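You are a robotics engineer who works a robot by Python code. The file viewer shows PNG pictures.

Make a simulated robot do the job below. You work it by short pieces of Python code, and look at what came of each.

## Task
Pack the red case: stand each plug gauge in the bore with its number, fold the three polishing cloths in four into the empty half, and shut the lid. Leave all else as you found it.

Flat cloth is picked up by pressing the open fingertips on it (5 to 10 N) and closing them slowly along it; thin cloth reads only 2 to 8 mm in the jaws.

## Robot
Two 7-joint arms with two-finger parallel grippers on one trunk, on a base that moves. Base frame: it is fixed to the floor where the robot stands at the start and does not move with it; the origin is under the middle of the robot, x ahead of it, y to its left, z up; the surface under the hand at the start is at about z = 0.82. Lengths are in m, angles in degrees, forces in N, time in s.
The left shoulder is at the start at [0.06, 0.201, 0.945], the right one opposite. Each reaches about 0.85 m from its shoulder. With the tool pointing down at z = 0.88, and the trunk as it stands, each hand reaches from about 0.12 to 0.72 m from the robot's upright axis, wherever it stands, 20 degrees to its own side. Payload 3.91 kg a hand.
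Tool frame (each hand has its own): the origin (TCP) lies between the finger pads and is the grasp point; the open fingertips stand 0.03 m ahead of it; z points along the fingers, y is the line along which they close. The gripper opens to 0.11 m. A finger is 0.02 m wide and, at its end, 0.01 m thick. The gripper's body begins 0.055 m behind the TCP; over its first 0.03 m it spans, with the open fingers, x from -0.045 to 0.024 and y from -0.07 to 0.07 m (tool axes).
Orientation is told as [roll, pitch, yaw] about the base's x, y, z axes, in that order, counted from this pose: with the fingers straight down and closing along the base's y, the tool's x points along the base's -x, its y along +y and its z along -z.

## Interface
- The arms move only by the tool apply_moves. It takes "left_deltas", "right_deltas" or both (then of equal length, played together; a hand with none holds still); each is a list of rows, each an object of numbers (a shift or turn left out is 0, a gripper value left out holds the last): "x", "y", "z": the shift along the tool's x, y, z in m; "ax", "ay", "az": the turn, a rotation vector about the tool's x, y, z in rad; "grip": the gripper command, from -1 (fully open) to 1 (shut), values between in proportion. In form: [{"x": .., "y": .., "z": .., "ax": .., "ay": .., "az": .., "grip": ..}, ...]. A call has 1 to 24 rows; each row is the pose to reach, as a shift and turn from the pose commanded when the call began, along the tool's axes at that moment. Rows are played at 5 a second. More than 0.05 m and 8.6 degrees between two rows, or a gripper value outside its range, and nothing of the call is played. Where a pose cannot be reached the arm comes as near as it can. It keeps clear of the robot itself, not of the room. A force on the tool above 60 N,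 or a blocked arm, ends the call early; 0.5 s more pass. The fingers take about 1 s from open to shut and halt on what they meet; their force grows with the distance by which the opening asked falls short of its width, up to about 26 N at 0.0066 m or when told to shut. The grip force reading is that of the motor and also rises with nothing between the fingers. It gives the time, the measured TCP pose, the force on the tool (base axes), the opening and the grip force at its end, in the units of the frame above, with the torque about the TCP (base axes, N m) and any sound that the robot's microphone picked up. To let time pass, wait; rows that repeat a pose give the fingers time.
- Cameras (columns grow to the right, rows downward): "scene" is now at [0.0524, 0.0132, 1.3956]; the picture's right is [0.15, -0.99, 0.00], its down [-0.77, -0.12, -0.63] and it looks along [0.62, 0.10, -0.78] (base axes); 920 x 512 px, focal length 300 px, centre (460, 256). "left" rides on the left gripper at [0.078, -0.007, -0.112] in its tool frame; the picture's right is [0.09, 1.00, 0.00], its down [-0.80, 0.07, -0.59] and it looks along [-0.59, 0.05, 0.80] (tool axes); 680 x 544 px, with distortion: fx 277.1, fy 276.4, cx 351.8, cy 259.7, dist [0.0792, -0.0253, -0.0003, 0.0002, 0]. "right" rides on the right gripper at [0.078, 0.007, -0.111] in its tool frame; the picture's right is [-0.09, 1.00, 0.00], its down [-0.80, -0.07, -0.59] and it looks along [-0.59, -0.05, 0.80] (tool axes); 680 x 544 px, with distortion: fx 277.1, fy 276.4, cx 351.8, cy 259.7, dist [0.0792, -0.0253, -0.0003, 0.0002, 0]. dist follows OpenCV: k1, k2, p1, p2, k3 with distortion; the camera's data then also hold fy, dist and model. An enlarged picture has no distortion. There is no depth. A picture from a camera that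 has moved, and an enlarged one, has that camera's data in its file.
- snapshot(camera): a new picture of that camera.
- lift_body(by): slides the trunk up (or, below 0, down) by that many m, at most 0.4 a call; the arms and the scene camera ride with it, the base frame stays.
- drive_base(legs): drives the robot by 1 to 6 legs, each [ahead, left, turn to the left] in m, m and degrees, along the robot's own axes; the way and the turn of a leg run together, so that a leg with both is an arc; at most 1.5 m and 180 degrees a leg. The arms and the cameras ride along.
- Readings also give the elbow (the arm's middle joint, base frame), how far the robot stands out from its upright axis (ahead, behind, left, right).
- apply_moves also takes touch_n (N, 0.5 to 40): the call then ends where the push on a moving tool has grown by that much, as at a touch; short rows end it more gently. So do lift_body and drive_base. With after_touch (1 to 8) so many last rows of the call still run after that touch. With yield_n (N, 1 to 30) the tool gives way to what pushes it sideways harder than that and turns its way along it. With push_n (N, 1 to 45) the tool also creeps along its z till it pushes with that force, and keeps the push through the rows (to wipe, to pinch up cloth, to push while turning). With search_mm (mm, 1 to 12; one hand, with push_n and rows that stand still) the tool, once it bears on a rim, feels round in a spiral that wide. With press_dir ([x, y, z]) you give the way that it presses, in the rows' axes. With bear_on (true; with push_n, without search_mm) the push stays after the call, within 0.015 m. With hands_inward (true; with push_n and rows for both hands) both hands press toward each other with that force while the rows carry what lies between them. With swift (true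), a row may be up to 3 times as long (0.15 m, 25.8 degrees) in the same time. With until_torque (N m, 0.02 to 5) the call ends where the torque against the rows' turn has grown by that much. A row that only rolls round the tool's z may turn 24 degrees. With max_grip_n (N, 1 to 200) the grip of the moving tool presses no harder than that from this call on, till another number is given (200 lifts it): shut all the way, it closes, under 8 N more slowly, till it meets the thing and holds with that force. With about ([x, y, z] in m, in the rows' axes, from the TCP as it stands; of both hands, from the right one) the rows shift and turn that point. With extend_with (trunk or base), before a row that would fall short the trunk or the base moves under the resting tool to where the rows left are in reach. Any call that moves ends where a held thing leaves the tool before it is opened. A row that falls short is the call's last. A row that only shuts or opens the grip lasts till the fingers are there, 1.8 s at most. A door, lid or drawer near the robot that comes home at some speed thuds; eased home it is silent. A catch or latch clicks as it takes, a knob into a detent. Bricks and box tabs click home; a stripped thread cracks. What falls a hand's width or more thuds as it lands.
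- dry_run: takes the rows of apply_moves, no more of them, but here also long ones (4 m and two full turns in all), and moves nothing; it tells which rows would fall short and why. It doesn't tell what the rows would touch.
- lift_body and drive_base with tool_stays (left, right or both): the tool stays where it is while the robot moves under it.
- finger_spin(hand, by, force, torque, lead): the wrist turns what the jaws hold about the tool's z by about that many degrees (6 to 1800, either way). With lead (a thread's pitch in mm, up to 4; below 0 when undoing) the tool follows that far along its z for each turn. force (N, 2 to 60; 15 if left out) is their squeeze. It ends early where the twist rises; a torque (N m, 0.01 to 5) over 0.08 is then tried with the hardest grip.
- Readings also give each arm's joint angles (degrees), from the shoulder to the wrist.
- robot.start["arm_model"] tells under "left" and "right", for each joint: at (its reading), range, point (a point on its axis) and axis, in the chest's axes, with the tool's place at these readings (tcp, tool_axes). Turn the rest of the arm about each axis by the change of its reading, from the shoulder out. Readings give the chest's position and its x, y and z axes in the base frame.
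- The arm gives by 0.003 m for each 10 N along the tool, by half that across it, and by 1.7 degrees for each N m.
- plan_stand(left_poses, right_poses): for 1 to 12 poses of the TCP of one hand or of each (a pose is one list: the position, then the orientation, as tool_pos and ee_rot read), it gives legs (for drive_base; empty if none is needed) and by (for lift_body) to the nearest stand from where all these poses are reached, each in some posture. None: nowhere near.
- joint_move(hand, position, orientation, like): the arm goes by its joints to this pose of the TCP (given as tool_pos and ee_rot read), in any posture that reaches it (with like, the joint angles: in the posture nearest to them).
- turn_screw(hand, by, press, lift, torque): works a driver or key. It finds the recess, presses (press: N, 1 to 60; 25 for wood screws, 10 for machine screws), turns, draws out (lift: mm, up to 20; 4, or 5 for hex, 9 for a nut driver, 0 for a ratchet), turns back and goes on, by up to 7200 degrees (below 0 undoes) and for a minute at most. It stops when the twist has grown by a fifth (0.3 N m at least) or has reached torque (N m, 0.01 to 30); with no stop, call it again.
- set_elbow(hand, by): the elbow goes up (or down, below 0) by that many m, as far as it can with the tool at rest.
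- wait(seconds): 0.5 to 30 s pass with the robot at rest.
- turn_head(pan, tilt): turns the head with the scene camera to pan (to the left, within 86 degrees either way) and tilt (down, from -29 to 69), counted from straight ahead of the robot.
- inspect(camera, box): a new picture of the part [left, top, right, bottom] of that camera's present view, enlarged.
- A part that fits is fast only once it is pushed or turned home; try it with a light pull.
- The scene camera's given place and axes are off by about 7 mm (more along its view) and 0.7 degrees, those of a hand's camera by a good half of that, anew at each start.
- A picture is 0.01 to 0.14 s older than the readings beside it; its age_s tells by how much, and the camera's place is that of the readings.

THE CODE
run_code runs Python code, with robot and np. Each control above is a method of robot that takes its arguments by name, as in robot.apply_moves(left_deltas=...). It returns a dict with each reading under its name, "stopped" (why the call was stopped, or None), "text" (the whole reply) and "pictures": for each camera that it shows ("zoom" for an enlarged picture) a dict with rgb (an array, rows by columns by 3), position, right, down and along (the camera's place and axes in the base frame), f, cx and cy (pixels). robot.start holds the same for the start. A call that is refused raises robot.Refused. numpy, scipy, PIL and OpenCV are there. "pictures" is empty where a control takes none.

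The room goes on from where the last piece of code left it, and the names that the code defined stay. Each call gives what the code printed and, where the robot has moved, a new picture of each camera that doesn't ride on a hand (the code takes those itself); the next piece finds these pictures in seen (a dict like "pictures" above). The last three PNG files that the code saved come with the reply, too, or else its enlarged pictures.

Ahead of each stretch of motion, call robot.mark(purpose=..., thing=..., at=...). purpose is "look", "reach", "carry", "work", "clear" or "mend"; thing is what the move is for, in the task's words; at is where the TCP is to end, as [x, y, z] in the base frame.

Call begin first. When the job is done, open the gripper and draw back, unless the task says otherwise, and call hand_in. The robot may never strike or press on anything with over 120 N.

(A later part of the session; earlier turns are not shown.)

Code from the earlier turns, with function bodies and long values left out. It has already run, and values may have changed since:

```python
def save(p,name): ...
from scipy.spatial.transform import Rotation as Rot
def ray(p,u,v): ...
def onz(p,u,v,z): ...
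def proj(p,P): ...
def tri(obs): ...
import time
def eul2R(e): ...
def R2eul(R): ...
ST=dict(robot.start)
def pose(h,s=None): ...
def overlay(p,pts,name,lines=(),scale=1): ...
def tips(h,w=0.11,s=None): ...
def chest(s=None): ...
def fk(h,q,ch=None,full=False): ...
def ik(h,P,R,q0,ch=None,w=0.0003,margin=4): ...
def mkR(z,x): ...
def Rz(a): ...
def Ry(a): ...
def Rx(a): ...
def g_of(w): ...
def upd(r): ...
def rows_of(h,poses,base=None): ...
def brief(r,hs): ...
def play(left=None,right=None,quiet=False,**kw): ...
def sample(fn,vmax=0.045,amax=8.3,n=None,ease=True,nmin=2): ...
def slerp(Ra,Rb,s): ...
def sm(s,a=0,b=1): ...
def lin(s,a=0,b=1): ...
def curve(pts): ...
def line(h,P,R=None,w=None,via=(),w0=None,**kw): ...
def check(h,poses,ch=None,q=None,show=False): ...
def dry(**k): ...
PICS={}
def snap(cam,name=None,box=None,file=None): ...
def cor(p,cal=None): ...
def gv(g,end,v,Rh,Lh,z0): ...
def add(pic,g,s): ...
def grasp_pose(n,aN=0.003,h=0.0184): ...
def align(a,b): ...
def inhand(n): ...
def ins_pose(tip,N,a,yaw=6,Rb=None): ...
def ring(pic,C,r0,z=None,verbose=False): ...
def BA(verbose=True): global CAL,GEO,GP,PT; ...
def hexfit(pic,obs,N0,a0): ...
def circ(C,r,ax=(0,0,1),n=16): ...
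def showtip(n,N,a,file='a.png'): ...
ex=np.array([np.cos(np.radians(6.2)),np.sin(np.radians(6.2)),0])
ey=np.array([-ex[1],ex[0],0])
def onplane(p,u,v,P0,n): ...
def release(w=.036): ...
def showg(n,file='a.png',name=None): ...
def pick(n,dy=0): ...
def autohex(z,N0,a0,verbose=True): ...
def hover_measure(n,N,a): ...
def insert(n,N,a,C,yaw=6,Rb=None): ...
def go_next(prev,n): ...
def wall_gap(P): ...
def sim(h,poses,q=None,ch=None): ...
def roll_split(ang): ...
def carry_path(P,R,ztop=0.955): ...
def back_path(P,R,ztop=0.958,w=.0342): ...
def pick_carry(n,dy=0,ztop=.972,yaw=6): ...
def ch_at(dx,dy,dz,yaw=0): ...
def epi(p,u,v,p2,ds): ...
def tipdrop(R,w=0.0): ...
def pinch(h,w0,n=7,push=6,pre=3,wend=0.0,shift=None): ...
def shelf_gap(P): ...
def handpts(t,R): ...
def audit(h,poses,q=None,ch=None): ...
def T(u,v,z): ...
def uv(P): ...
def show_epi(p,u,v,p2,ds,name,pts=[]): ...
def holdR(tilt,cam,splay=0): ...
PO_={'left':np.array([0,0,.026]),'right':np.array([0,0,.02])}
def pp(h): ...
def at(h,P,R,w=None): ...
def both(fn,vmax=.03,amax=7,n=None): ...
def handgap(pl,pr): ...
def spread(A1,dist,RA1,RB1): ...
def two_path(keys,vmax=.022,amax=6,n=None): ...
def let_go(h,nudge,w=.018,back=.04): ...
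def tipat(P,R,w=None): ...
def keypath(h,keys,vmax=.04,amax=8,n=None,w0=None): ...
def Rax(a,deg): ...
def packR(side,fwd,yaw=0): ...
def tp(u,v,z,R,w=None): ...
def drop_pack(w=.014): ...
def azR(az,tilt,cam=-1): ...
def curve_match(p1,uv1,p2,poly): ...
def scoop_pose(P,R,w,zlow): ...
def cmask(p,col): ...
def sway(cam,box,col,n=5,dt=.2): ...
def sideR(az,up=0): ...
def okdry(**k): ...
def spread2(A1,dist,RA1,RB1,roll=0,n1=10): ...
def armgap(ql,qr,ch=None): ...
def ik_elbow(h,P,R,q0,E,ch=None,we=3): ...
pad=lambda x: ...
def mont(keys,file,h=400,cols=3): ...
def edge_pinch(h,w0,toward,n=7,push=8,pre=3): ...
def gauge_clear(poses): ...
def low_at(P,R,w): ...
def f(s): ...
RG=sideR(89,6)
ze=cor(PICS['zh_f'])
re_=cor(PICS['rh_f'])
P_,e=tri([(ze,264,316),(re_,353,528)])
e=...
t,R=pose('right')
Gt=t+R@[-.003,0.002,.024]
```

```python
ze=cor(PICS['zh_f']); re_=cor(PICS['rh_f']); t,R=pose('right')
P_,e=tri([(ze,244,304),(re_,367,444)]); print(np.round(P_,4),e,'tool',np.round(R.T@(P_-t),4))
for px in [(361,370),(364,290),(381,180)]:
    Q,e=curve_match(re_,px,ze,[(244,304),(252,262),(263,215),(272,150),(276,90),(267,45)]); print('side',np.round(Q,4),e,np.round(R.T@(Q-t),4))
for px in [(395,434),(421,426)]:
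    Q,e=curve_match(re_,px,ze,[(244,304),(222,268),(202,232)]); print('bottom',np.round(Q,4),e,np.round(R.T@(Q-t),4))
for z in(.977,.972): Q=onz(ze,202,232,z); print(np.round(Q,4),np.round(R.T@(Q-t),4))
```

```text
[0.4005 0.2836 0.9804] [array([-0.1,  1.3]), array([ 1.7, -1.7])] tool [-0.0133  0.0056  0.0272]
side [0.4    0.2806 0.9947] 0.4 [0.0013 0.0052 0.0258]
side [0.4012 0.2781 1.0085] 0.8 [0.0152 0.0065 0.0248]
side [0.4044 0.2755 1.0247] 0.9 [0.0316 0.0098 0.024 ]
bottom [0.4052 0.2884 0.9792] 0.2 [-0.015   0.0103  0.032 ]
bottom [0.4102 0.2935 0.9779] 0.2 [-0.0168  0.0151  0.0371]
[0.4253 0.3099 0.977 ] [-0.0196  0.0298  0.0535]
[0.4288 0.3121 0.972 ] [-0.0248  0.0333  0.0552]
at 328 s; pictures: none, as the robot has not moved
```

```python
t,R=pose('right'); w0=.0276; F0=t+R@[0,w0/2,.03]   # far fingertip
rows=[]; n=5
for i in range(n+2):
    s=min(max(i-.1,0)/n,1); wv=w0*max(1-(i+1)/n,0); Ri=Rz(-11*min((i+1)/3,1))@RG
    wl=w0*(1-s)+.0017*s
    rows.append((F0+[0,0,-.004*min((i+1)/2,1)]+Ri[:,2]*.003*s-Ri@[0,wl/2,.03],Ri,wv))
rows[3]=(rows[3][0],rows[3][1],.008)
print([round(x[2],4) for x in rows])
robot.mark(purpose='reach',thing='teal polishing cloth',at=[float(x) for x in rows[-1][0]])
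if okdry(right=rows): r=play(right=rows)
snap('scene','zh_f',[415,210,535,305],file='z0.png'); snap('right','rh_f',[290,130,420,270],file='r1.png')
```

```text
[0.0221, 0.0166, 0.011, 0.008, 0.0, 0.0, 0.0]
t=329.1 stop=None
  right p=[0.4026, 0.259, 0.9871] e=[-179.3, 84.5, 79.1] F=[-1.6, 1.4, -3.5] w=0.0015 gf=25.6 q=[3, 33, 32, 140, 140, 58, -14]
  right joints allow a turn about the tool's z of: [230.0, -230.0]
at 330 s; pictures: scene, z0.png, r1.png
```

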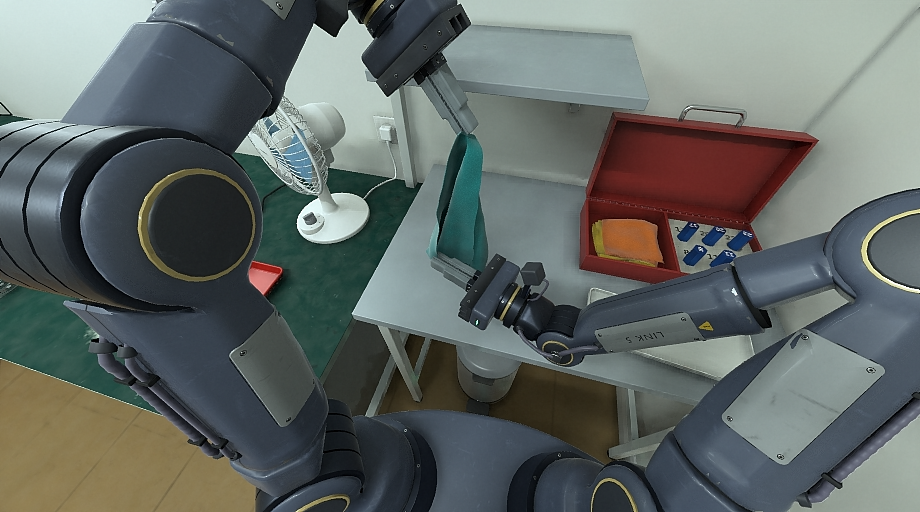

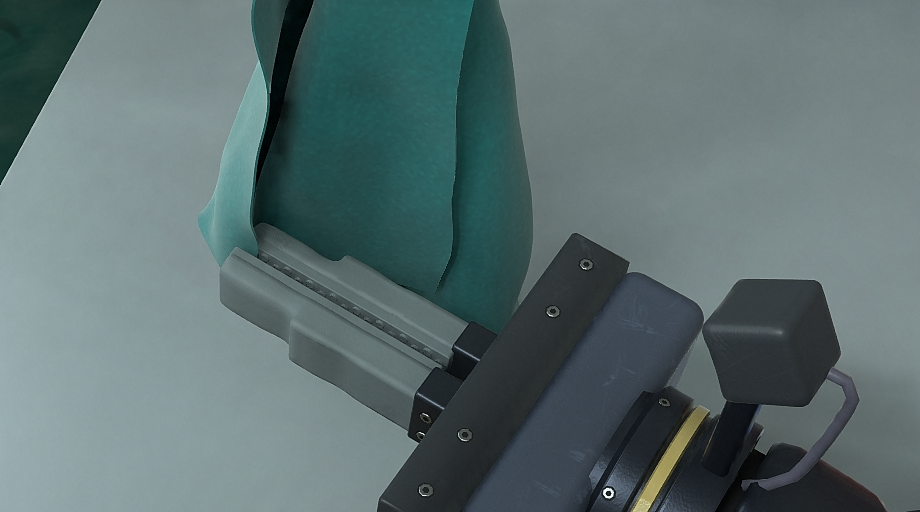

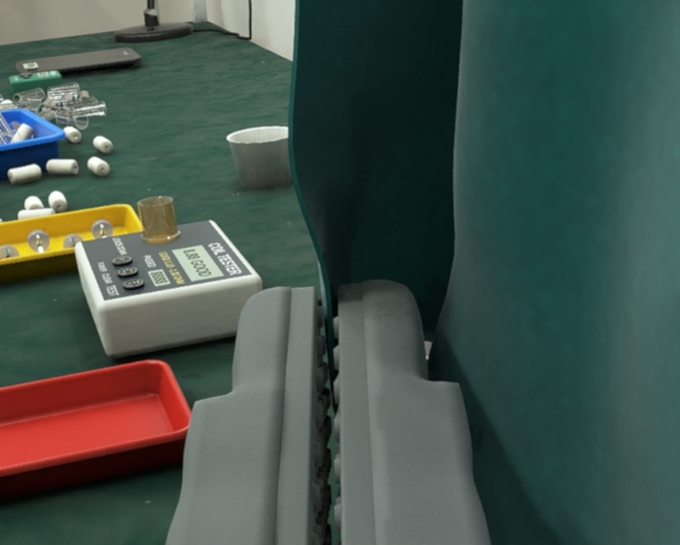

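```python
PO_['right']=np.array([0,0,.026]); print(np.linalg.norm(pp('left')-pp('right')))
def spread3(A1,dist,RA1,RB1,bowA=np.zeros(3),vmax=.028,amax=6.5):
    A0,B0=pp('left'),pp('right'); RA0=pose('left')[1]; RB0=pose('right')[1]
    d0=B0-A0; L0=np.linalg.norm(d0); d0/=L0; rv=Rot.from_matrix(align(d0,-ey)).as_rotvec()
    def f(s):
        A=A0+(A1-A0)*s+bowA*np.sin(np.pi*s); d=Rot.from_rotvec(rv*s).apply(d0)*(L0+(dist-L0)*s-.008*np.sin(np.pi*s))
        return at('left',A,slerp(RA0,RA1,s)),at('right',A+d,slerp(RB0,RB1,s))
    return both(f,vmax,amax)
for z,tl in [(1.11,8),(1.10,14)]:
    PL,PR=spread3(T(.07,.09,z),.214,holdR(tl,-1,8),holdR(tl,1,8))
    oL=audit('left',PL); oR=audit('right',PR); print(handgap(PL,PR),min(armgap(a[0],b[0]) for a,b in zip(oL,oR)),okdry(left=PL,right=PR))
for a,b in list(zip(oL,oR))[::3]: print(np.round(a[0]),np.round(a[3][3],2),np.round(b[0]),np.round(b[3][3],2),np.round(b[3][5],2))
```

```text
0.2181583332991366
left n 17 err 0.0002 0.1 shelf arm 0.185 hand 0.116 body z 1.172 step 7 end q [-68.  -0. -48.  83. -13.  94. 102.] elbow [0.07 0.43 1.26] wrist [0.38 0.41 1.34]
right n 17 err 0.0002 0.1 shelf arm 0.207 hand 0.146 body z 0.933 step 19 end q [ -3.  18.  58.  81. -29.  96. 153.] elbow [ 0.31 -0.16  1.25] wrist [0.41 0.12 1.34]
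0.041763615061145704 0.2821227848794367 True
left n 17 err 0.0002 0.1 shelf arm 0.184 hand 0.116 body z 1.153 step 7 end q [-66.  -6. -40.  89. -19.  88. 106.] elbow [0.05 0.46 1.25] wrist [0.35 0.4  1.32]
right n 17 err 0.0002 0.1 shelf arm 0.222 hand 0.155 body z 0.933 step 18 end q [ 73. -25.  98.  87.   7.  82. 119.] elbow [ 0.13 -0.06  1.28] wrist [0.38 0.12 1.32]
0.04176361506114569 0.28210107943034757 True
[-48.  21. -43.  57.  34. 111.   8.] [0.17 0.36 1.27] [  4.  30.  32. 140. 138.  54. -12.] [ 0.37 -0.15  1.21] [0.36 0.05 0.97]
[-56.  13. -48.  67.  25. 101.  23.] [0.13 0.38 1.27] [ 12.  11.  34. 141. 117.  35.  14.] [ 0.27 -0.19  1.25] [0.36 0.01 1.03]
[-63.   6. -49.  75.  14.  93.  42.] [0.1  0.41 1.27] [ 15.  -5.  35. 134.  66.  30.  66.] [ 0.18 -0.19  1.26] [ 0.37 -0.01  1.1 ]
[-67.  -1. -47.  81.   1.  88.  64.] [0.07 0.43 1.26] [ 26. -12.  48. 123.  30.  43. 103.] [ 0.13 -0.17  1.26] [0.37 0.01 1.17]
[-67.  -5. -43.  86. -10.  87.  86.] [0.06 0.45 1.25] [ 40. -11.  70. 107.   6.  60. 124.] [ 0.15 -0.16  1.27] [0.38 0.05 1.25]
[-66.  -6. -40.  89. -18.  87. 103.] [0.05 0.46 1.25] [ 70. -23.  96.  90.   6.  79. 120.] [ 0.14 -0.08  1.28] [0.38 0.11 1.31]
at 330 s; pictures: scene
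```

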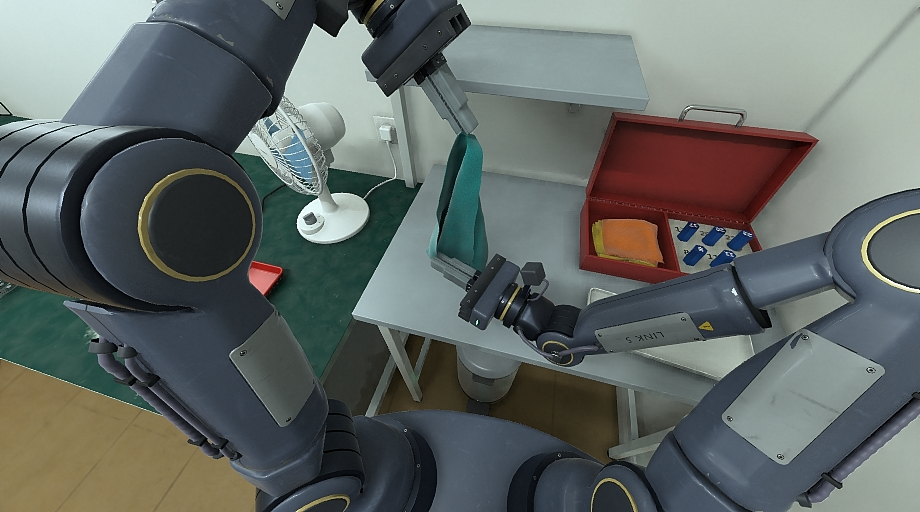

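```python
PL,PR=spread3(T(.075,.09,1.11),.214,holdR(6,-1,8),holdR(6,1,8),bowA=np.array([0.005,0,.025]))
oL=audit('left',PL); oR=audit('right',PR); print(handgap(PL,PR))
robot.mark(purpose='work',thing='teal polishing cloth',at=[float(x) for x in PR[-1][0]])
if okdry(left=PL,right=PR): r=play(left=PL,right=PR)
print(ST['left_elbow'],ST['right_elbow'],armgap(ST['left_joint angles'],ST['right_joint angles']))
time.sleep(1.5)
snap('scene','zs_a',[360,130,620,330],file='z0.png'); snap('right','r0',file='r0.png'); snap('left','l0',file='l0.png')
```

```text
left n 17 err 0.0003 0.2 shelf arm 0.186 hand 0.116 body z 1.175 step 6 end q [-67.   3. -50.  81. -10.  96.  99.] elbow [0.08 0.42 1.27] wrist [0.39 0.41 1.34]
right n 17 err 0.0002 0.1 shelf arm 0.198 hand 0.138 body z 0.936 step 19 end q [ -5.  19.  54.  79. -28.  97. 151.] elbow [ 0.31 -0.15  1.25] wrist [0.42 0.13 1.34]
0.041763615061145704
t=334.1 stop=None
  left p=[0.4139, 0.3801, 1.1338] e=[-6.2, 7.8, 95.1] F=[0.5, -0.5, 0.4] w=0.0017 gf=25.0 q=[-92, 9, -82, 81, -3, 95, 92]
  right p=[0.4365, 0.1565, 1.1349] e=[6.4, 8.0, -83.4] F=[0.2, -0.4, -0.5] w=0.0015 gf=25.8 q=[-1, 21, 62, 80, -31, 98, 154]
  left joints allow a turn about the tool's z of: [270.0, -130.0] | right joints allow a turn about the tool's z of: [20.0, -340.0]
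[0.083, 0.382, 1.276] [0.32, -0.156, 1.241] 0.28084246926225404
at 335 s; pictures: scene, z0.png, r0.png, l0.png
```

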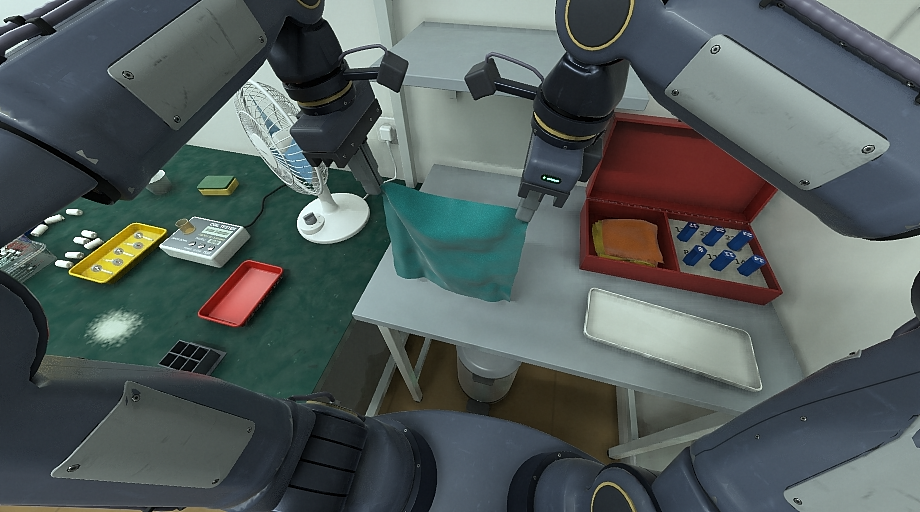

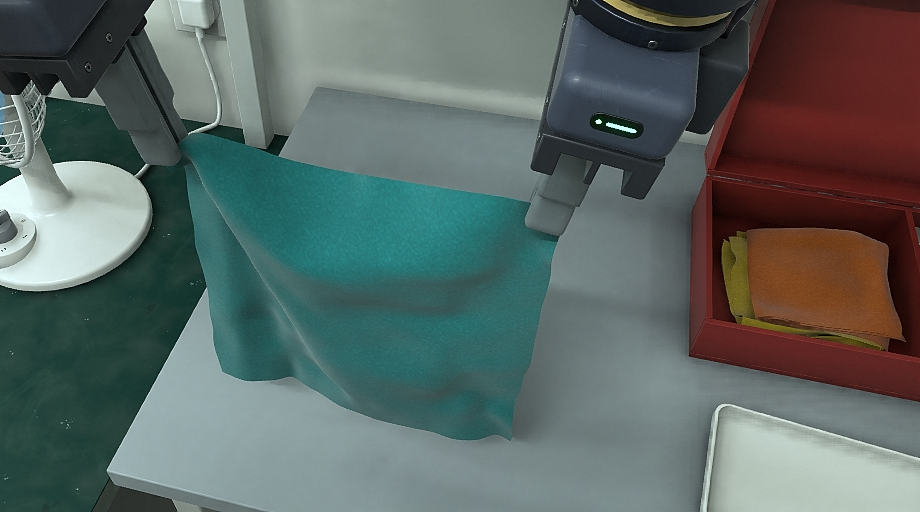

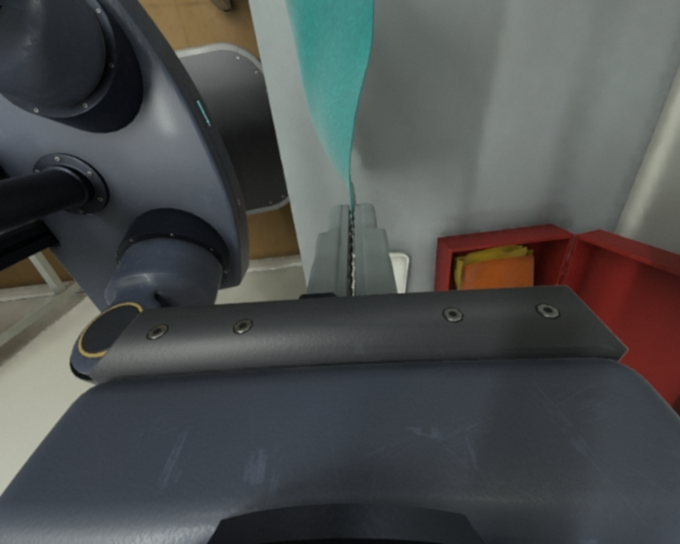

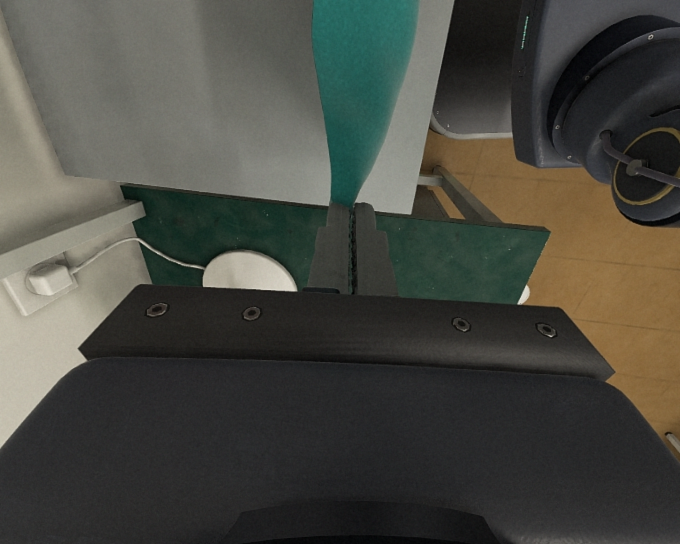

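```python
zs=cor(PICS['zs_a'])
for z in(.865,.875): print([np.round(uv(onz(zs,*px,z)),3).tolist() for px in [(511,440),(470,440),(410,425),(350,405),(290,378),(245,380),(222,372)]])
snap('scene','zs_b',[370,170,450,295],file='z0.png'); snap('left','l1',[270,0,460,230],file='l1.png')
mont(['Zs1','Zs2','Zs3','Zs4','Zs5','Zs6'],'cmp.png',h=300)
```

```text
[[0.084, 0.314, 0.865], [0.076, 0.284, 0.865], [0.077, 0.235, 0.865], [0.083, 0.184, 0.865], [0.096, 0.129, 0.865], [0.085, 0.094, 0.865], [0.087, 0.072, 0.865]]
[[0.078, 0.314, 0.875], [0.07, 0.284, 0.875], [0.071, 0.237, 0.875], [0.077, 0.187, 0.875], [0.089, 0.132, 0.875], [0.078, 0.098, 0.875], [0.081, 0.077, 0.875]]
at 335 s; pictures: z0.png, l1.png, cmp.png
```

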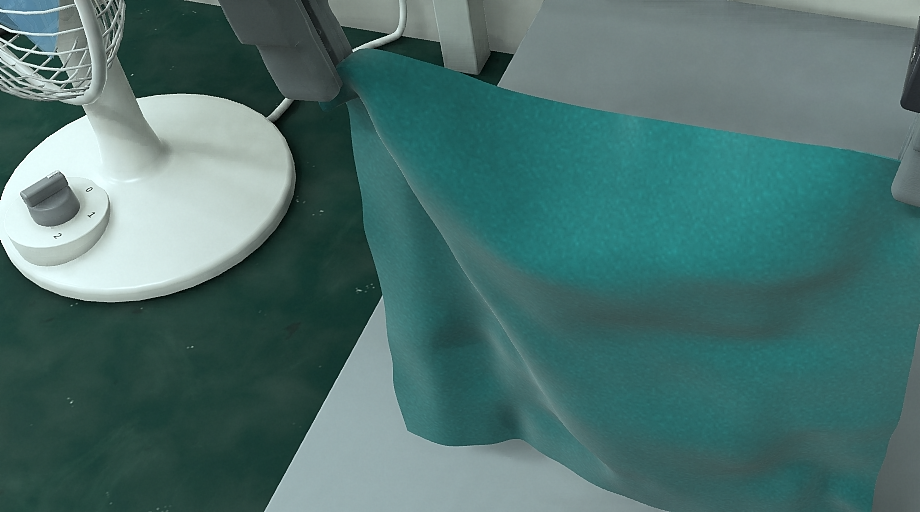

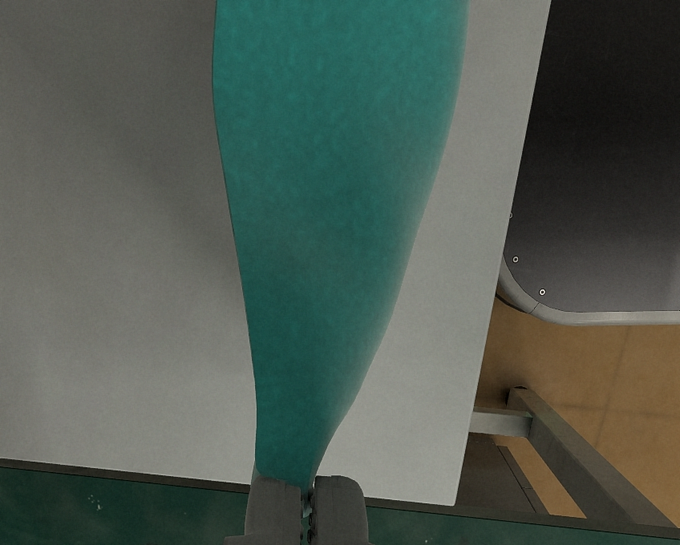

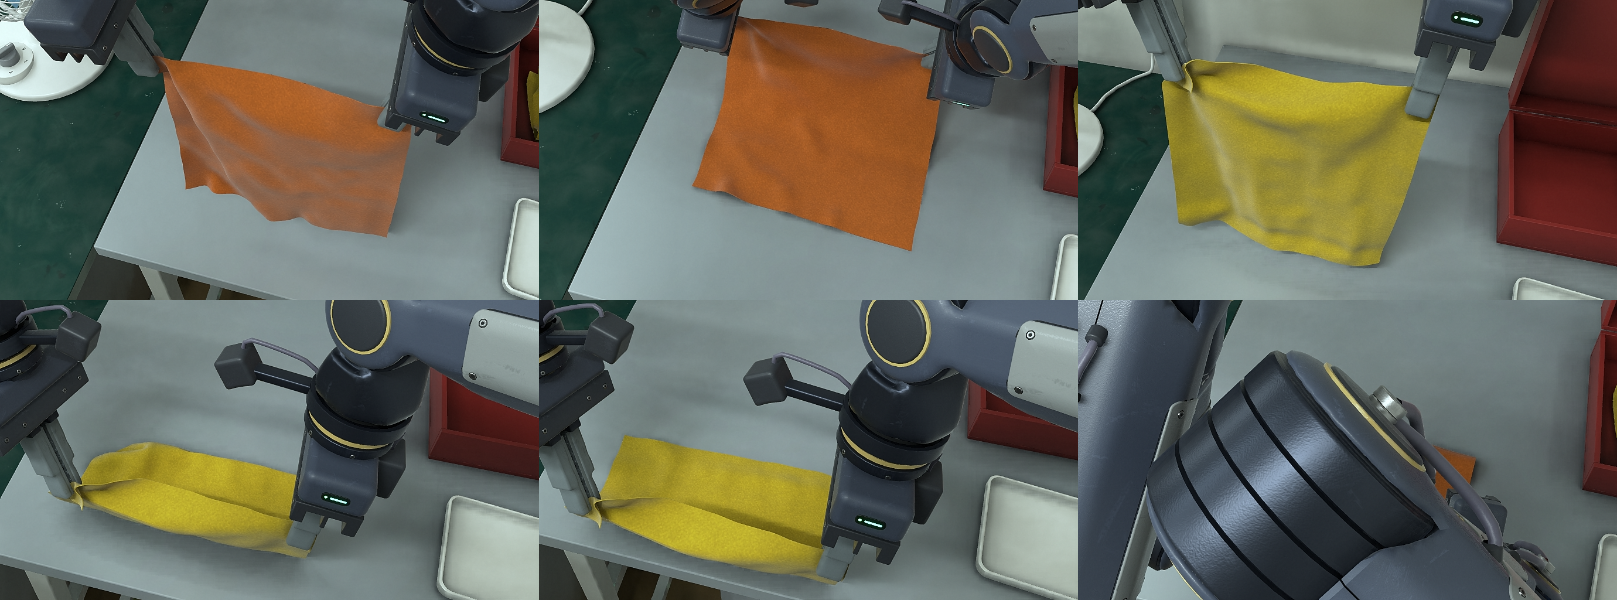

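```python
def K(u,z,tilt,sp=10,dz=.007,du=0,vL=.088,vR=.307,yL=0,yR=0): return dict(u=u,vL=vL,vR=vR,zL=z-dz,zR=z+dz,tilt=tilt,spL=sp,spR=sp,du=du,yL=yL,yR=yR)
keys=[K(.072,1.085,6,8),K(.092,1.052,11,8),K(.18,.99,22),K(.29,.945,27)]
PL,PR=two_path(keys)
oL=audit('left',PL); oR=audit('right',PR); print(handgap(PL,PR),min(armgap(a[0],b[0]) for a,b in zip(oL,oR)),okdry(left=PL,right=PR))
for a,b in list(zip(oL,oR))[::3]: print(np.round(a[0]),np.round(a[3][3],2),np.round(b[0]),np.round(b[3][3],2))
k2=keys+[K(.245,.922,30),K(.185,.876,32),K(.145,.842,33)]
QL,QR=two_path(k2); oL=audit('left',QL); oR=audit('right',QR); print(min(armgap(a[0],b[0]) for a,b in zip(oL,oR)))
```

```text
left n 15 err 0.0002 0.1 shelf arm 0.036 hand 0.057 body z 0.969 step 8 end q [-40.  35. -52.  84.  30.  48.  61.] elbow [0.25 0.33 1.25] wrist [0.52 0.43 1.14]
right n 15 err 0.0000 0.0 shelf arm 0.034 hand 0.043 body z 0.984 step 5 end q [  6.  38.  48.  86. -61.  61. 148.] elbow [ 0.41 -0.14  1.19] wrist [0.56 0.13 1.15]
0.04397822463366399 0.2839664412494099 True
[-94.   8. -84.  83.  -5.  93.  93.] [0.08 0.39 1.27] [  0.  21.  62.  81. -30.  97. 154.] [ 0.32 -0.16  1.24]
[-96.   2. -83.  95. -11.  77.  96.] [0.07 0.42 1.27] [  5.  19.  61.  91. -34.  85. 153.] [ 0.31 -0.17  1.24]
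[-73.  14. -73.  98.   5.  61.  80.] [0.11 0.36 1.28] [  7.  22.  58.  95. -43.  73. 153.] [ 0.33 -0.17  1.23]
[-56.  23. -63.  95.  18.  52.  69.] [0.17 0.34 1.27] [  8.  28.  54.  95. -52.  66. 152.] [ 0.36 -0.16  1.22]
[-43.  32. -55.  88.  27.  49.  63.] [0.23 0.33 1.26] [  7.  35.  50.  89. -59.  62. 150.] [ 0.39 -0.15  1.19]
left n 24 err 0.0002 0.1 shelf arm 0.037 hand 0.049 body z 0.856 step 8 end q [-31.  16. -38. 127.  40.  11.  36.] elbow [0.16 0.4  1.27] wrist [0.36 0.41 1.02]
right n 24 err 0.0005 0.3 shelf arm 0.037 hand 0.034 body z 0.871 step 24 end q [-67.  29. -39. 126. -49.  13. 168.] elbow [ 0.24 -0.03  1.27] wrist [0.39 0.11 1.04]
0.28391170367898455
at 335 s; pictures: scene
```

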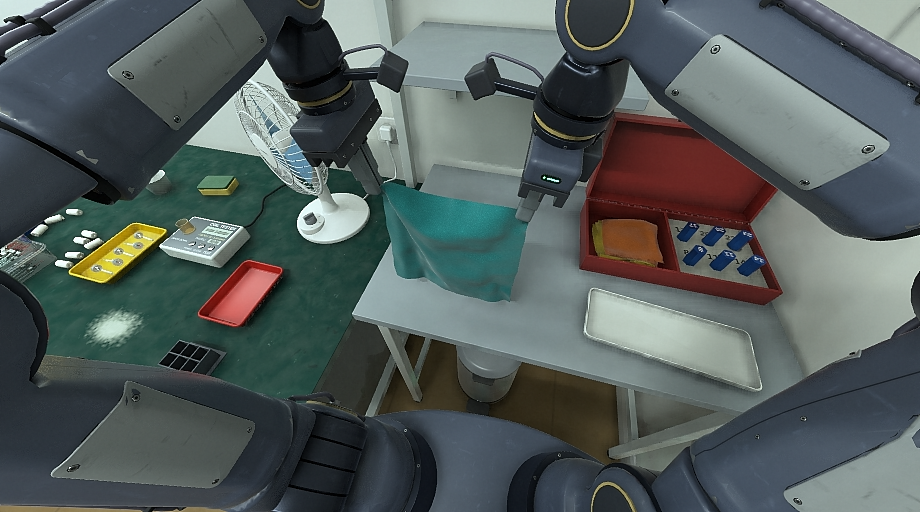

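```python
keys=[K(.072,1.085,6,8),K(.090,1.052,11,8),K(.177,.99,22),K(.285,.945,29)]
PL,PR=two_path(keys)
robot.mark(purpose='work',thing='teal polishing cloth',at=[float(x) for x in PR[-1][0]])
if okdry(left=PL,right=PR): r=play(left=PL,right=PR)
print(ST['left_elbow'],ST['right_elbow'],armgap(ST['left_joint angles'],ST['right_joint angles']))
snap('scene','zs_c',[380,170,580,330],file='z0.png'); snap('right','rs_c',file='r0.png'); snap('left','ls_c',file='l0.png')
```

```text
t=338.7 stop=None
  left p=[0.6125, 0.4055, 0.9594] e=[-29.7, 8.9, 91.3] F=[0.7, -0.2, 0.4] w=0.0017 gf=25.7 q=[-41, 33, -53, 88, 30, 44, 60]
  right p=[0.6361, 0.1756, 0.9734] e=[29.1, 8.9, -78.6] F=[-0.2, 0.4, 0.2] w=0.0015 gf=26.1 q=[6, 36, 48, 89, -62, 59, 150]
  left joints allow a turn about the tool's z of: [290.0, -130.0] | right joints allow a turn about the tool's z of: [20.0, -320.0]
[0.236, 0.331, 1.252] [0.399, -0.146, 1.192] 0.2960257419705598
at 339 s; pictures: scene, z0.png, r0.png, l0.png
```

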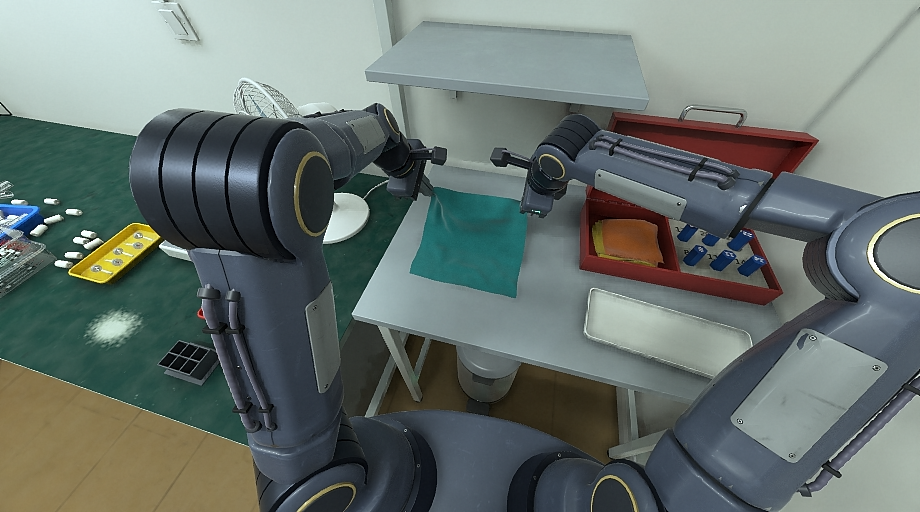

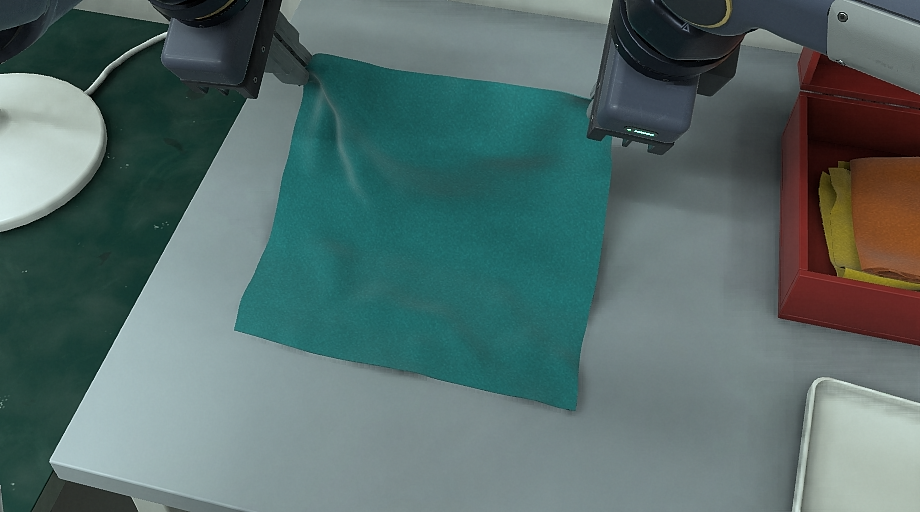

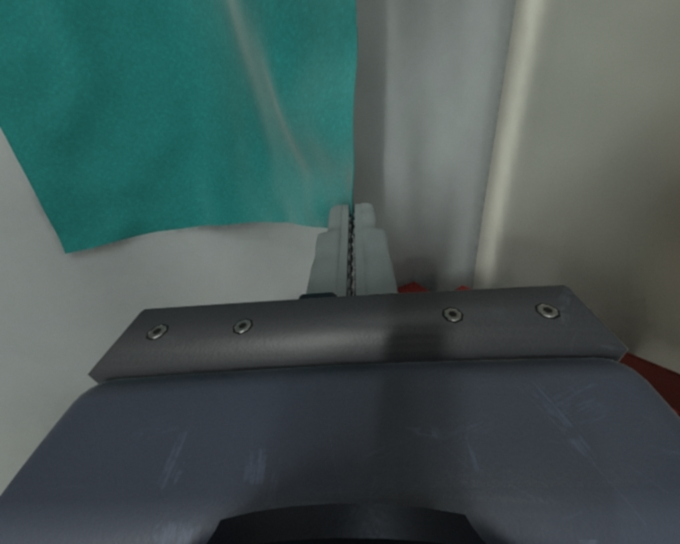

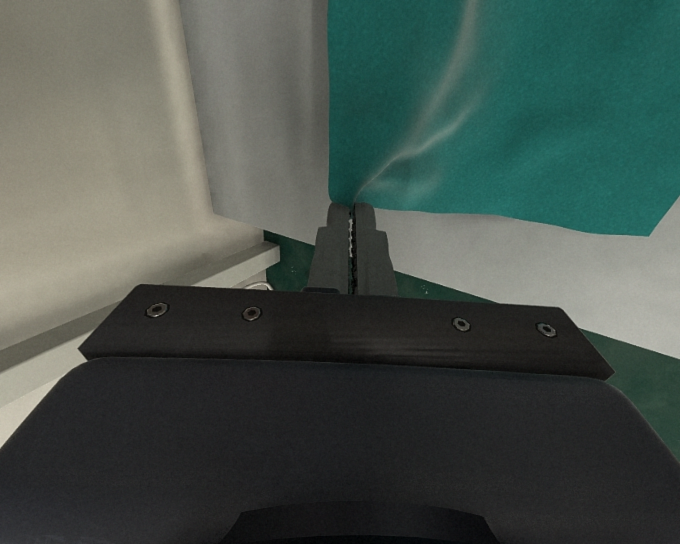

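```python
zs=cor(PICS['zs_c']); rs=cor(PICS['rs_c']); ls=cor(PICS['ls_c'])
D=uv(onz(zs,234,330,.822)); C_=uv(onz(zs,576,410,.822)); print(D,uv(onz(ls,650,236,.822)),C_,uv(onz(rs,66,252,.822)))
print([np.round(uv(onz(zs,*px,.823)),3).tolist() for px in [(245,290),(270,240),(582,350),(594,295)]])
snap('left','l1',[290,130,430,250],file='l1.png'); snap('scene','z1',[410,170,450,210],file='z1.png')
```

```text
[0.1269 0.0793 0.822 ] [0.1302 0.0814 0.822 ] [0.1227 0.3277 0.822 ] [0.1232 0.326  0.822 ]
[[0.163, 0.075, 0.823], [0.214, 0.076, 0.823], [0.172, 0.325, 0.823], [0.223, 0.327, 0.823]]
at 339 s; pictures: l1.png, z1.png
```

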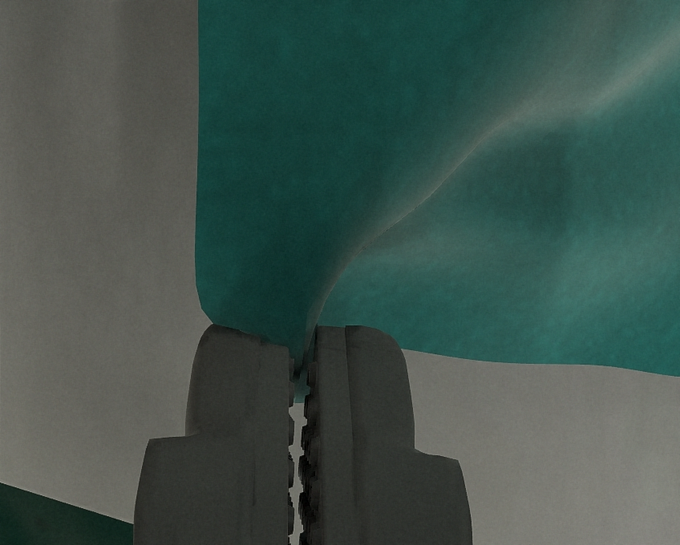

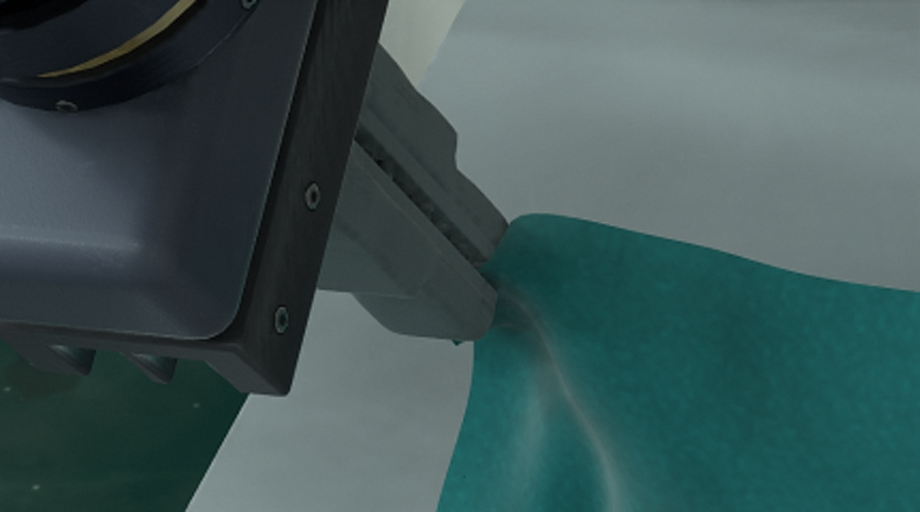

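```python
keys=[K(.245,.922,31,dz=.006,du=-.004,vL=.090,vR=.309),K(.19,.876,34,dz=.003,du=-.012,vL=.093,vR=.313),K(.151,.842,36,dz=0,du=-.018,vL=.095,vR=.315)]
PL,PR=two_path(keys,vmax=.018)
oL=audit('left',PL); oR=audit('right',PR); print(handgap(PL,PR),min(armgap(a[0],b[0]) for a,b in zip(oL,oR)))
robot.mark(purpose='work',thing='teal polishing cloth',at=[float(x) for x in PR[-1][0]])
if okdry(left=PL,right=PR): r=play(left=PL,right=PR)
print(ST['left_elbow'],ST['right_elbow'],armgap(ST['left_joint angles'],ST['right_joint angles']))
snap('scene','zs_d',[380,200,560,330],file='z0.png'); snap('right','rs_d',file='r0.png'); snap('left','ls_d',file='l0.png')
```

```text
left n 12 err 0.0001 0.1 shelf arm 0.060 hand 0.069 body z 0.858 step 5 end q [-27.  14. -31. 128.  42.   7.  33.] elbow [0.16 0.41 1.26] wrist [0.36 0.41 1.02]
right n 12 err 0.0005 0.3 shelf arm 0.057 hand 0.056 body z 0.859 step 23 end q [-80.  35. -54. 131. -45.   3. 168.] elbow [0.2  0.01 1.27] wrist [0.37 0.1  1.03]
0.057974598131462496 0.2958901528196856
t=341.9 stop=None
  left p=[0.4774, 0.3844, 0.8619] e=[-36.1, 8.1, 90.4] F=[0.5, -0.5, 0.3] w=0.0017 gf=25.3 q=[-29, 14, -33, 128, 42, 7, 34]
  right p=[0.4835, 0.151, 0.8621] e=[36.3, 8.2, -78.2] F=[0.1, 0.5, 0.1] w=0.0015 gf=26.1 q=[-80, 34, -53, 131, -50, 3, 174]
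  left joints allow a turn about the tool's z of: [310.0, -170.0] | right joints allow a turn about the tool's z of: [120.0, -360.0]
[0.155, 0.406, 1.266] [0.197, 0.011, 1.27] 0.30395020734984446
at 342 s; pictures: scene, z0.png, r0.png, l0.png
```

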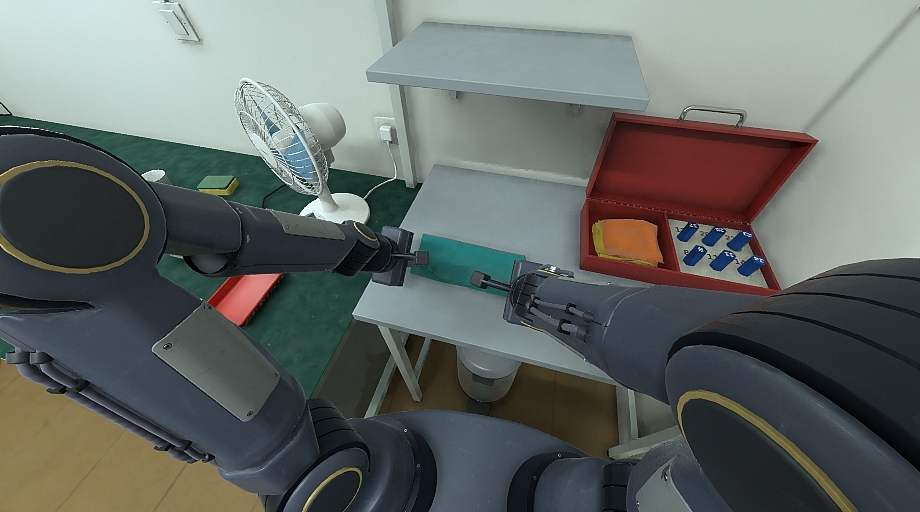

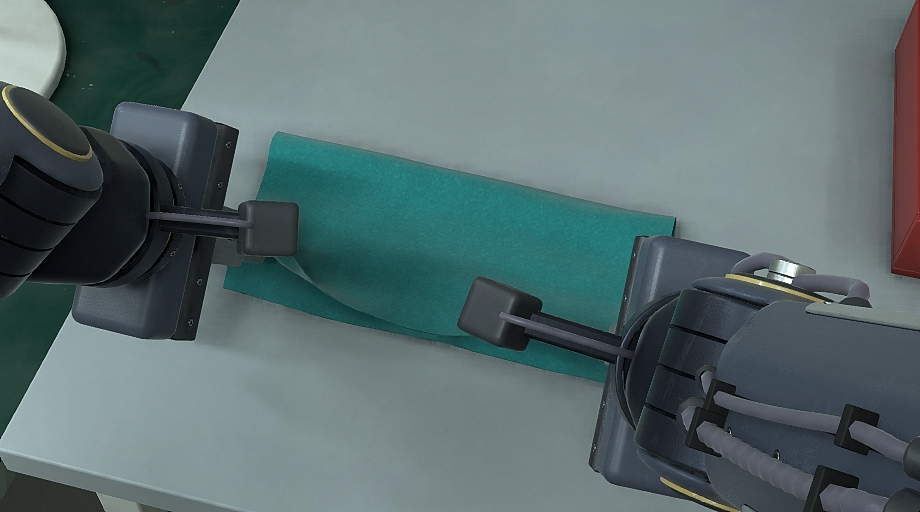

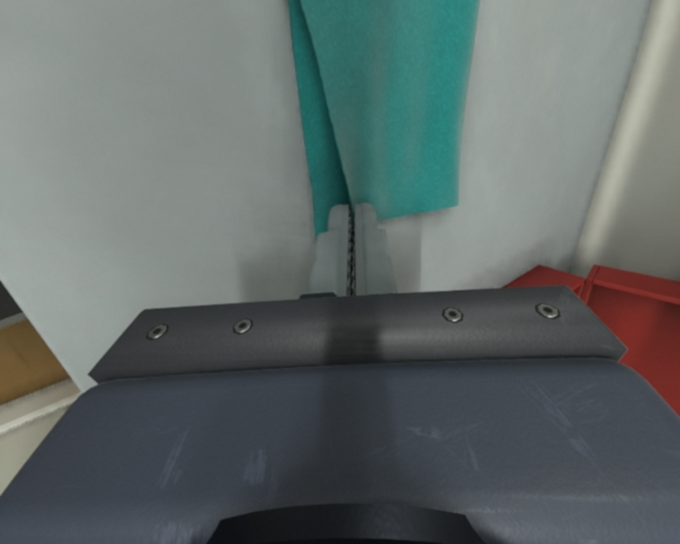

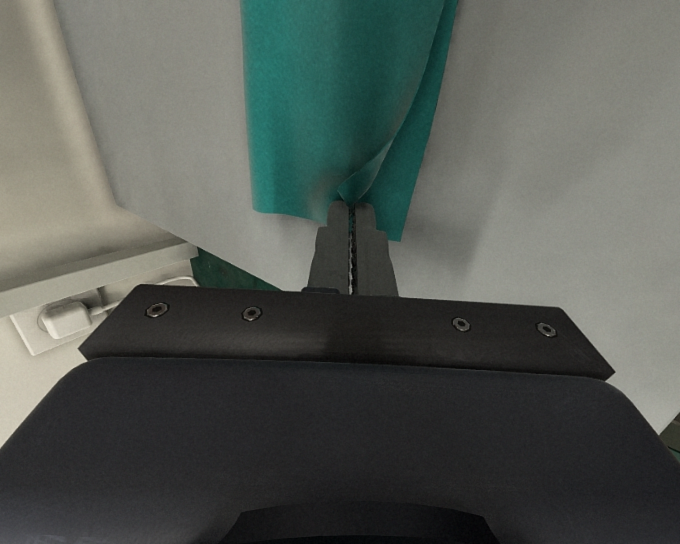

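```python
zs=cor(PICS['zs_d']); rs=cor(PICS['rs_d']); ls=cor(PICS['ls_d'])
print('low',[np.round(uv(onz(zs,*px,.822)),3).tolist() for px in [(223,287),(340,321),(520,362),(600,381)]],np.round(uv(onz(ls,400,241,.822)),3),np.round(uv(onz(rs,315,232,.822)),3))
print('up',[np.round(uv(onz(zs,*px,.826)),3).tolist() for px in [(340,302),(400,325),(455,337)]],[np.round(uv(onz(rs,*px,.826)),3).tolist() for px in [(300,10),(320,80)]])
print('fold',[np.round(uv(onz(zs,*px,.829)),3).tolist() for px in [(276,131),(470,176),(676,217)]],np.round(uv(onz(ls,253,210,.829)),3),np.round(uv(onz(rs,458,205,.829)),3))
print(uv(pp('left')),uv(pp('right')))
snap('left','l1',[270,110,450,260],file='l1.png'); snap('right','r1',[270,110,470,260],file='r1.png')
```

```text
low [[0.127, 0.079, 0.822], [0.122, 0.153, 0.822], [0.121, 0.259, 0.822], [0.12, 0.304, 0.822]] [0.129 0.082 0.822] [0.118 0.32  0.822]
up [[0.132, 0.15, 0.826], [0.125, 0.188, 0.826], [0.125, 0.22, 0.826]] [[0.126, 0.223, 0.826], [0.131, 0.247, 0.826]]
fold [[0.248, 0.071, 0.829], [0.242, 0.201, 0.829], [0.241, 0.33, 0.829]] [0.251 0.072 0.829] [0.242 0.331 0.829]
[0.1509 0.0942 0.8425] [0.1328 0.3141 0.8414]
at 342 s; pictures: l1.png, r1.png
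```

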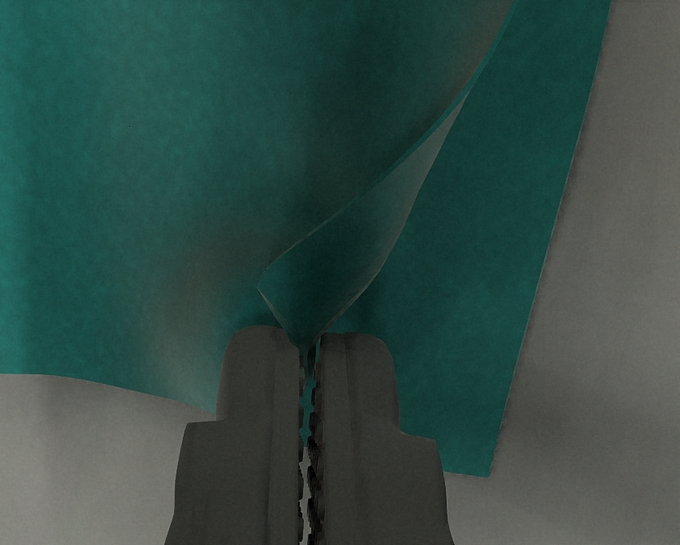

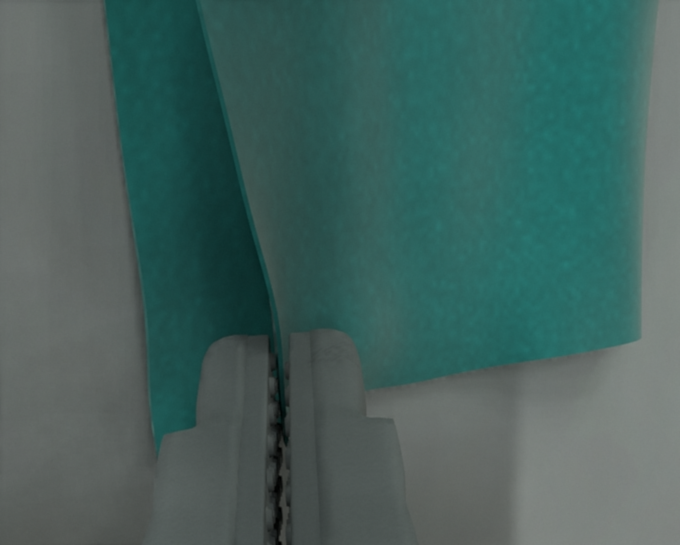

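```python
Rs=let_go('right',-ex*.002)
t,R=pose('left'); w=.018
Ls=[(t,R,0.0),(t+[0,0,.004],R,w),(t+[0,0,.0045]-ex*.003,R,w),(t+[0,0,.004]-ex*.016,R,w),(t+[0,0,.005]-ex*.032+ey*.003,R,w),(t+[0,0,.02]-ex*.045+ey*.008,R,w),(t+[0,0,.042]-ex*.045+ey*.015,R,w)]
t,R=pose('right'); Rs=Rs[:4]+[(t+[0,0,.012]-R[:,2]*.03,R,w),(t+[0,0,.018]-R[:,2]*.036,R,w),(t+[0,0,.021]-R[:,2]*.036,R,w)]
robot.mark(purpose='clear',thing='teal polishing cloth',at=[float(x) for x in Rs[-1][0]])
if okdry(left=Ls,right=Rs): r=play(left=Ls,right=Rs)
print(ST['left_elbow'],ST['right_elbow'])
snap('scene','zs_e',[380,200,560,330],file='z0.png'); snap('right','rs_e',file='r0.png'); snap('left','ls_e',file='l0.png')
```

```text
t=344.3 stop=None
  left p=[0.4313, 0.3939, 0.9042] e=[-36.4, 7.9, 90.2] F=[0.6, -0.4, 0.6] w=0.0176 gf=0.1 q=[-110, 5, -114, 132, 8, 16, 65]
  right p=[0.463, 0.1426, 0.9122] e=[36.3, 8.1, -78.2] F=[-0.1, 0.1, -0.1] w=0.0176 gf=0.1 q=[-94, 24, -62, 131, -34, 17, 155]
  left joints allow a turn about the tool's z of: [250.0, -160.0] | right joints allow a turn about the tool's z of: [80.0, -360.0]
[0.07, 0.406, 1.269] [0.168, -0.057, 1.281]
at 344 s; pictures: scene, z0.png, r0.png, l0.png
```

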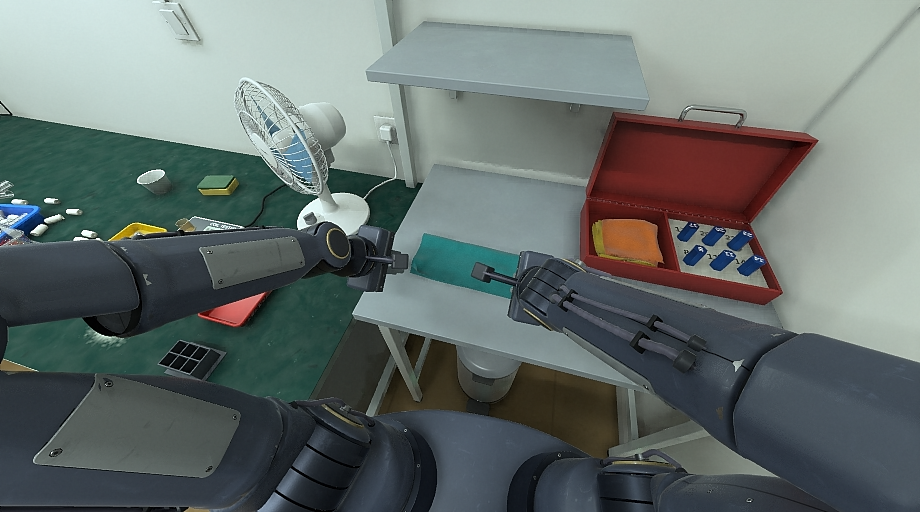

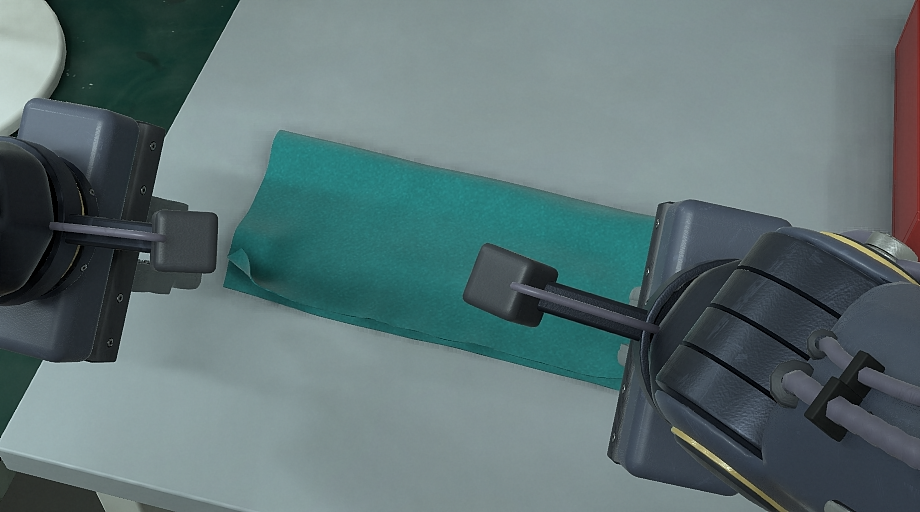

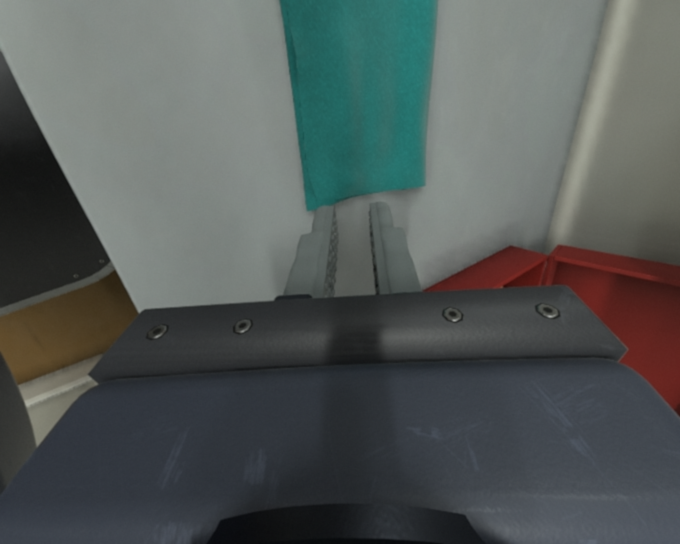

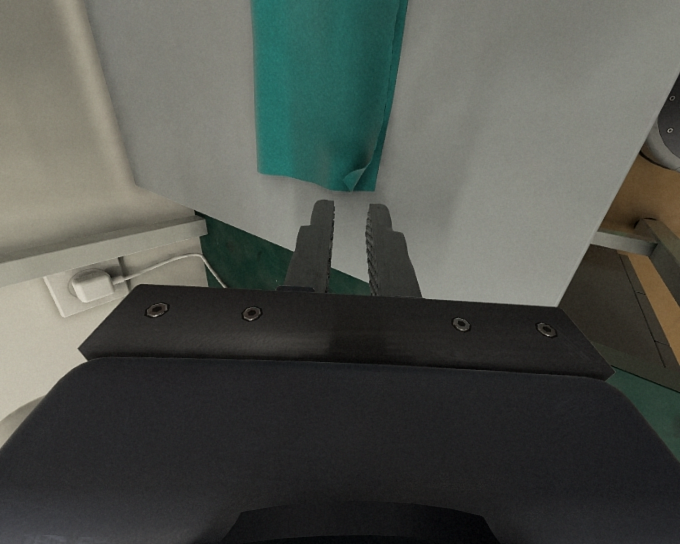

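```python
snap('left','le',[310,145,400,215],file='l1.png'); snap('scene','ze',[400,255,440,290],file='z1.png'); snap('right','re',[280,130,450,230],file='r1.png')
```

```text
at 344 s; pictures: l1.png, z1.png, r1.png
```

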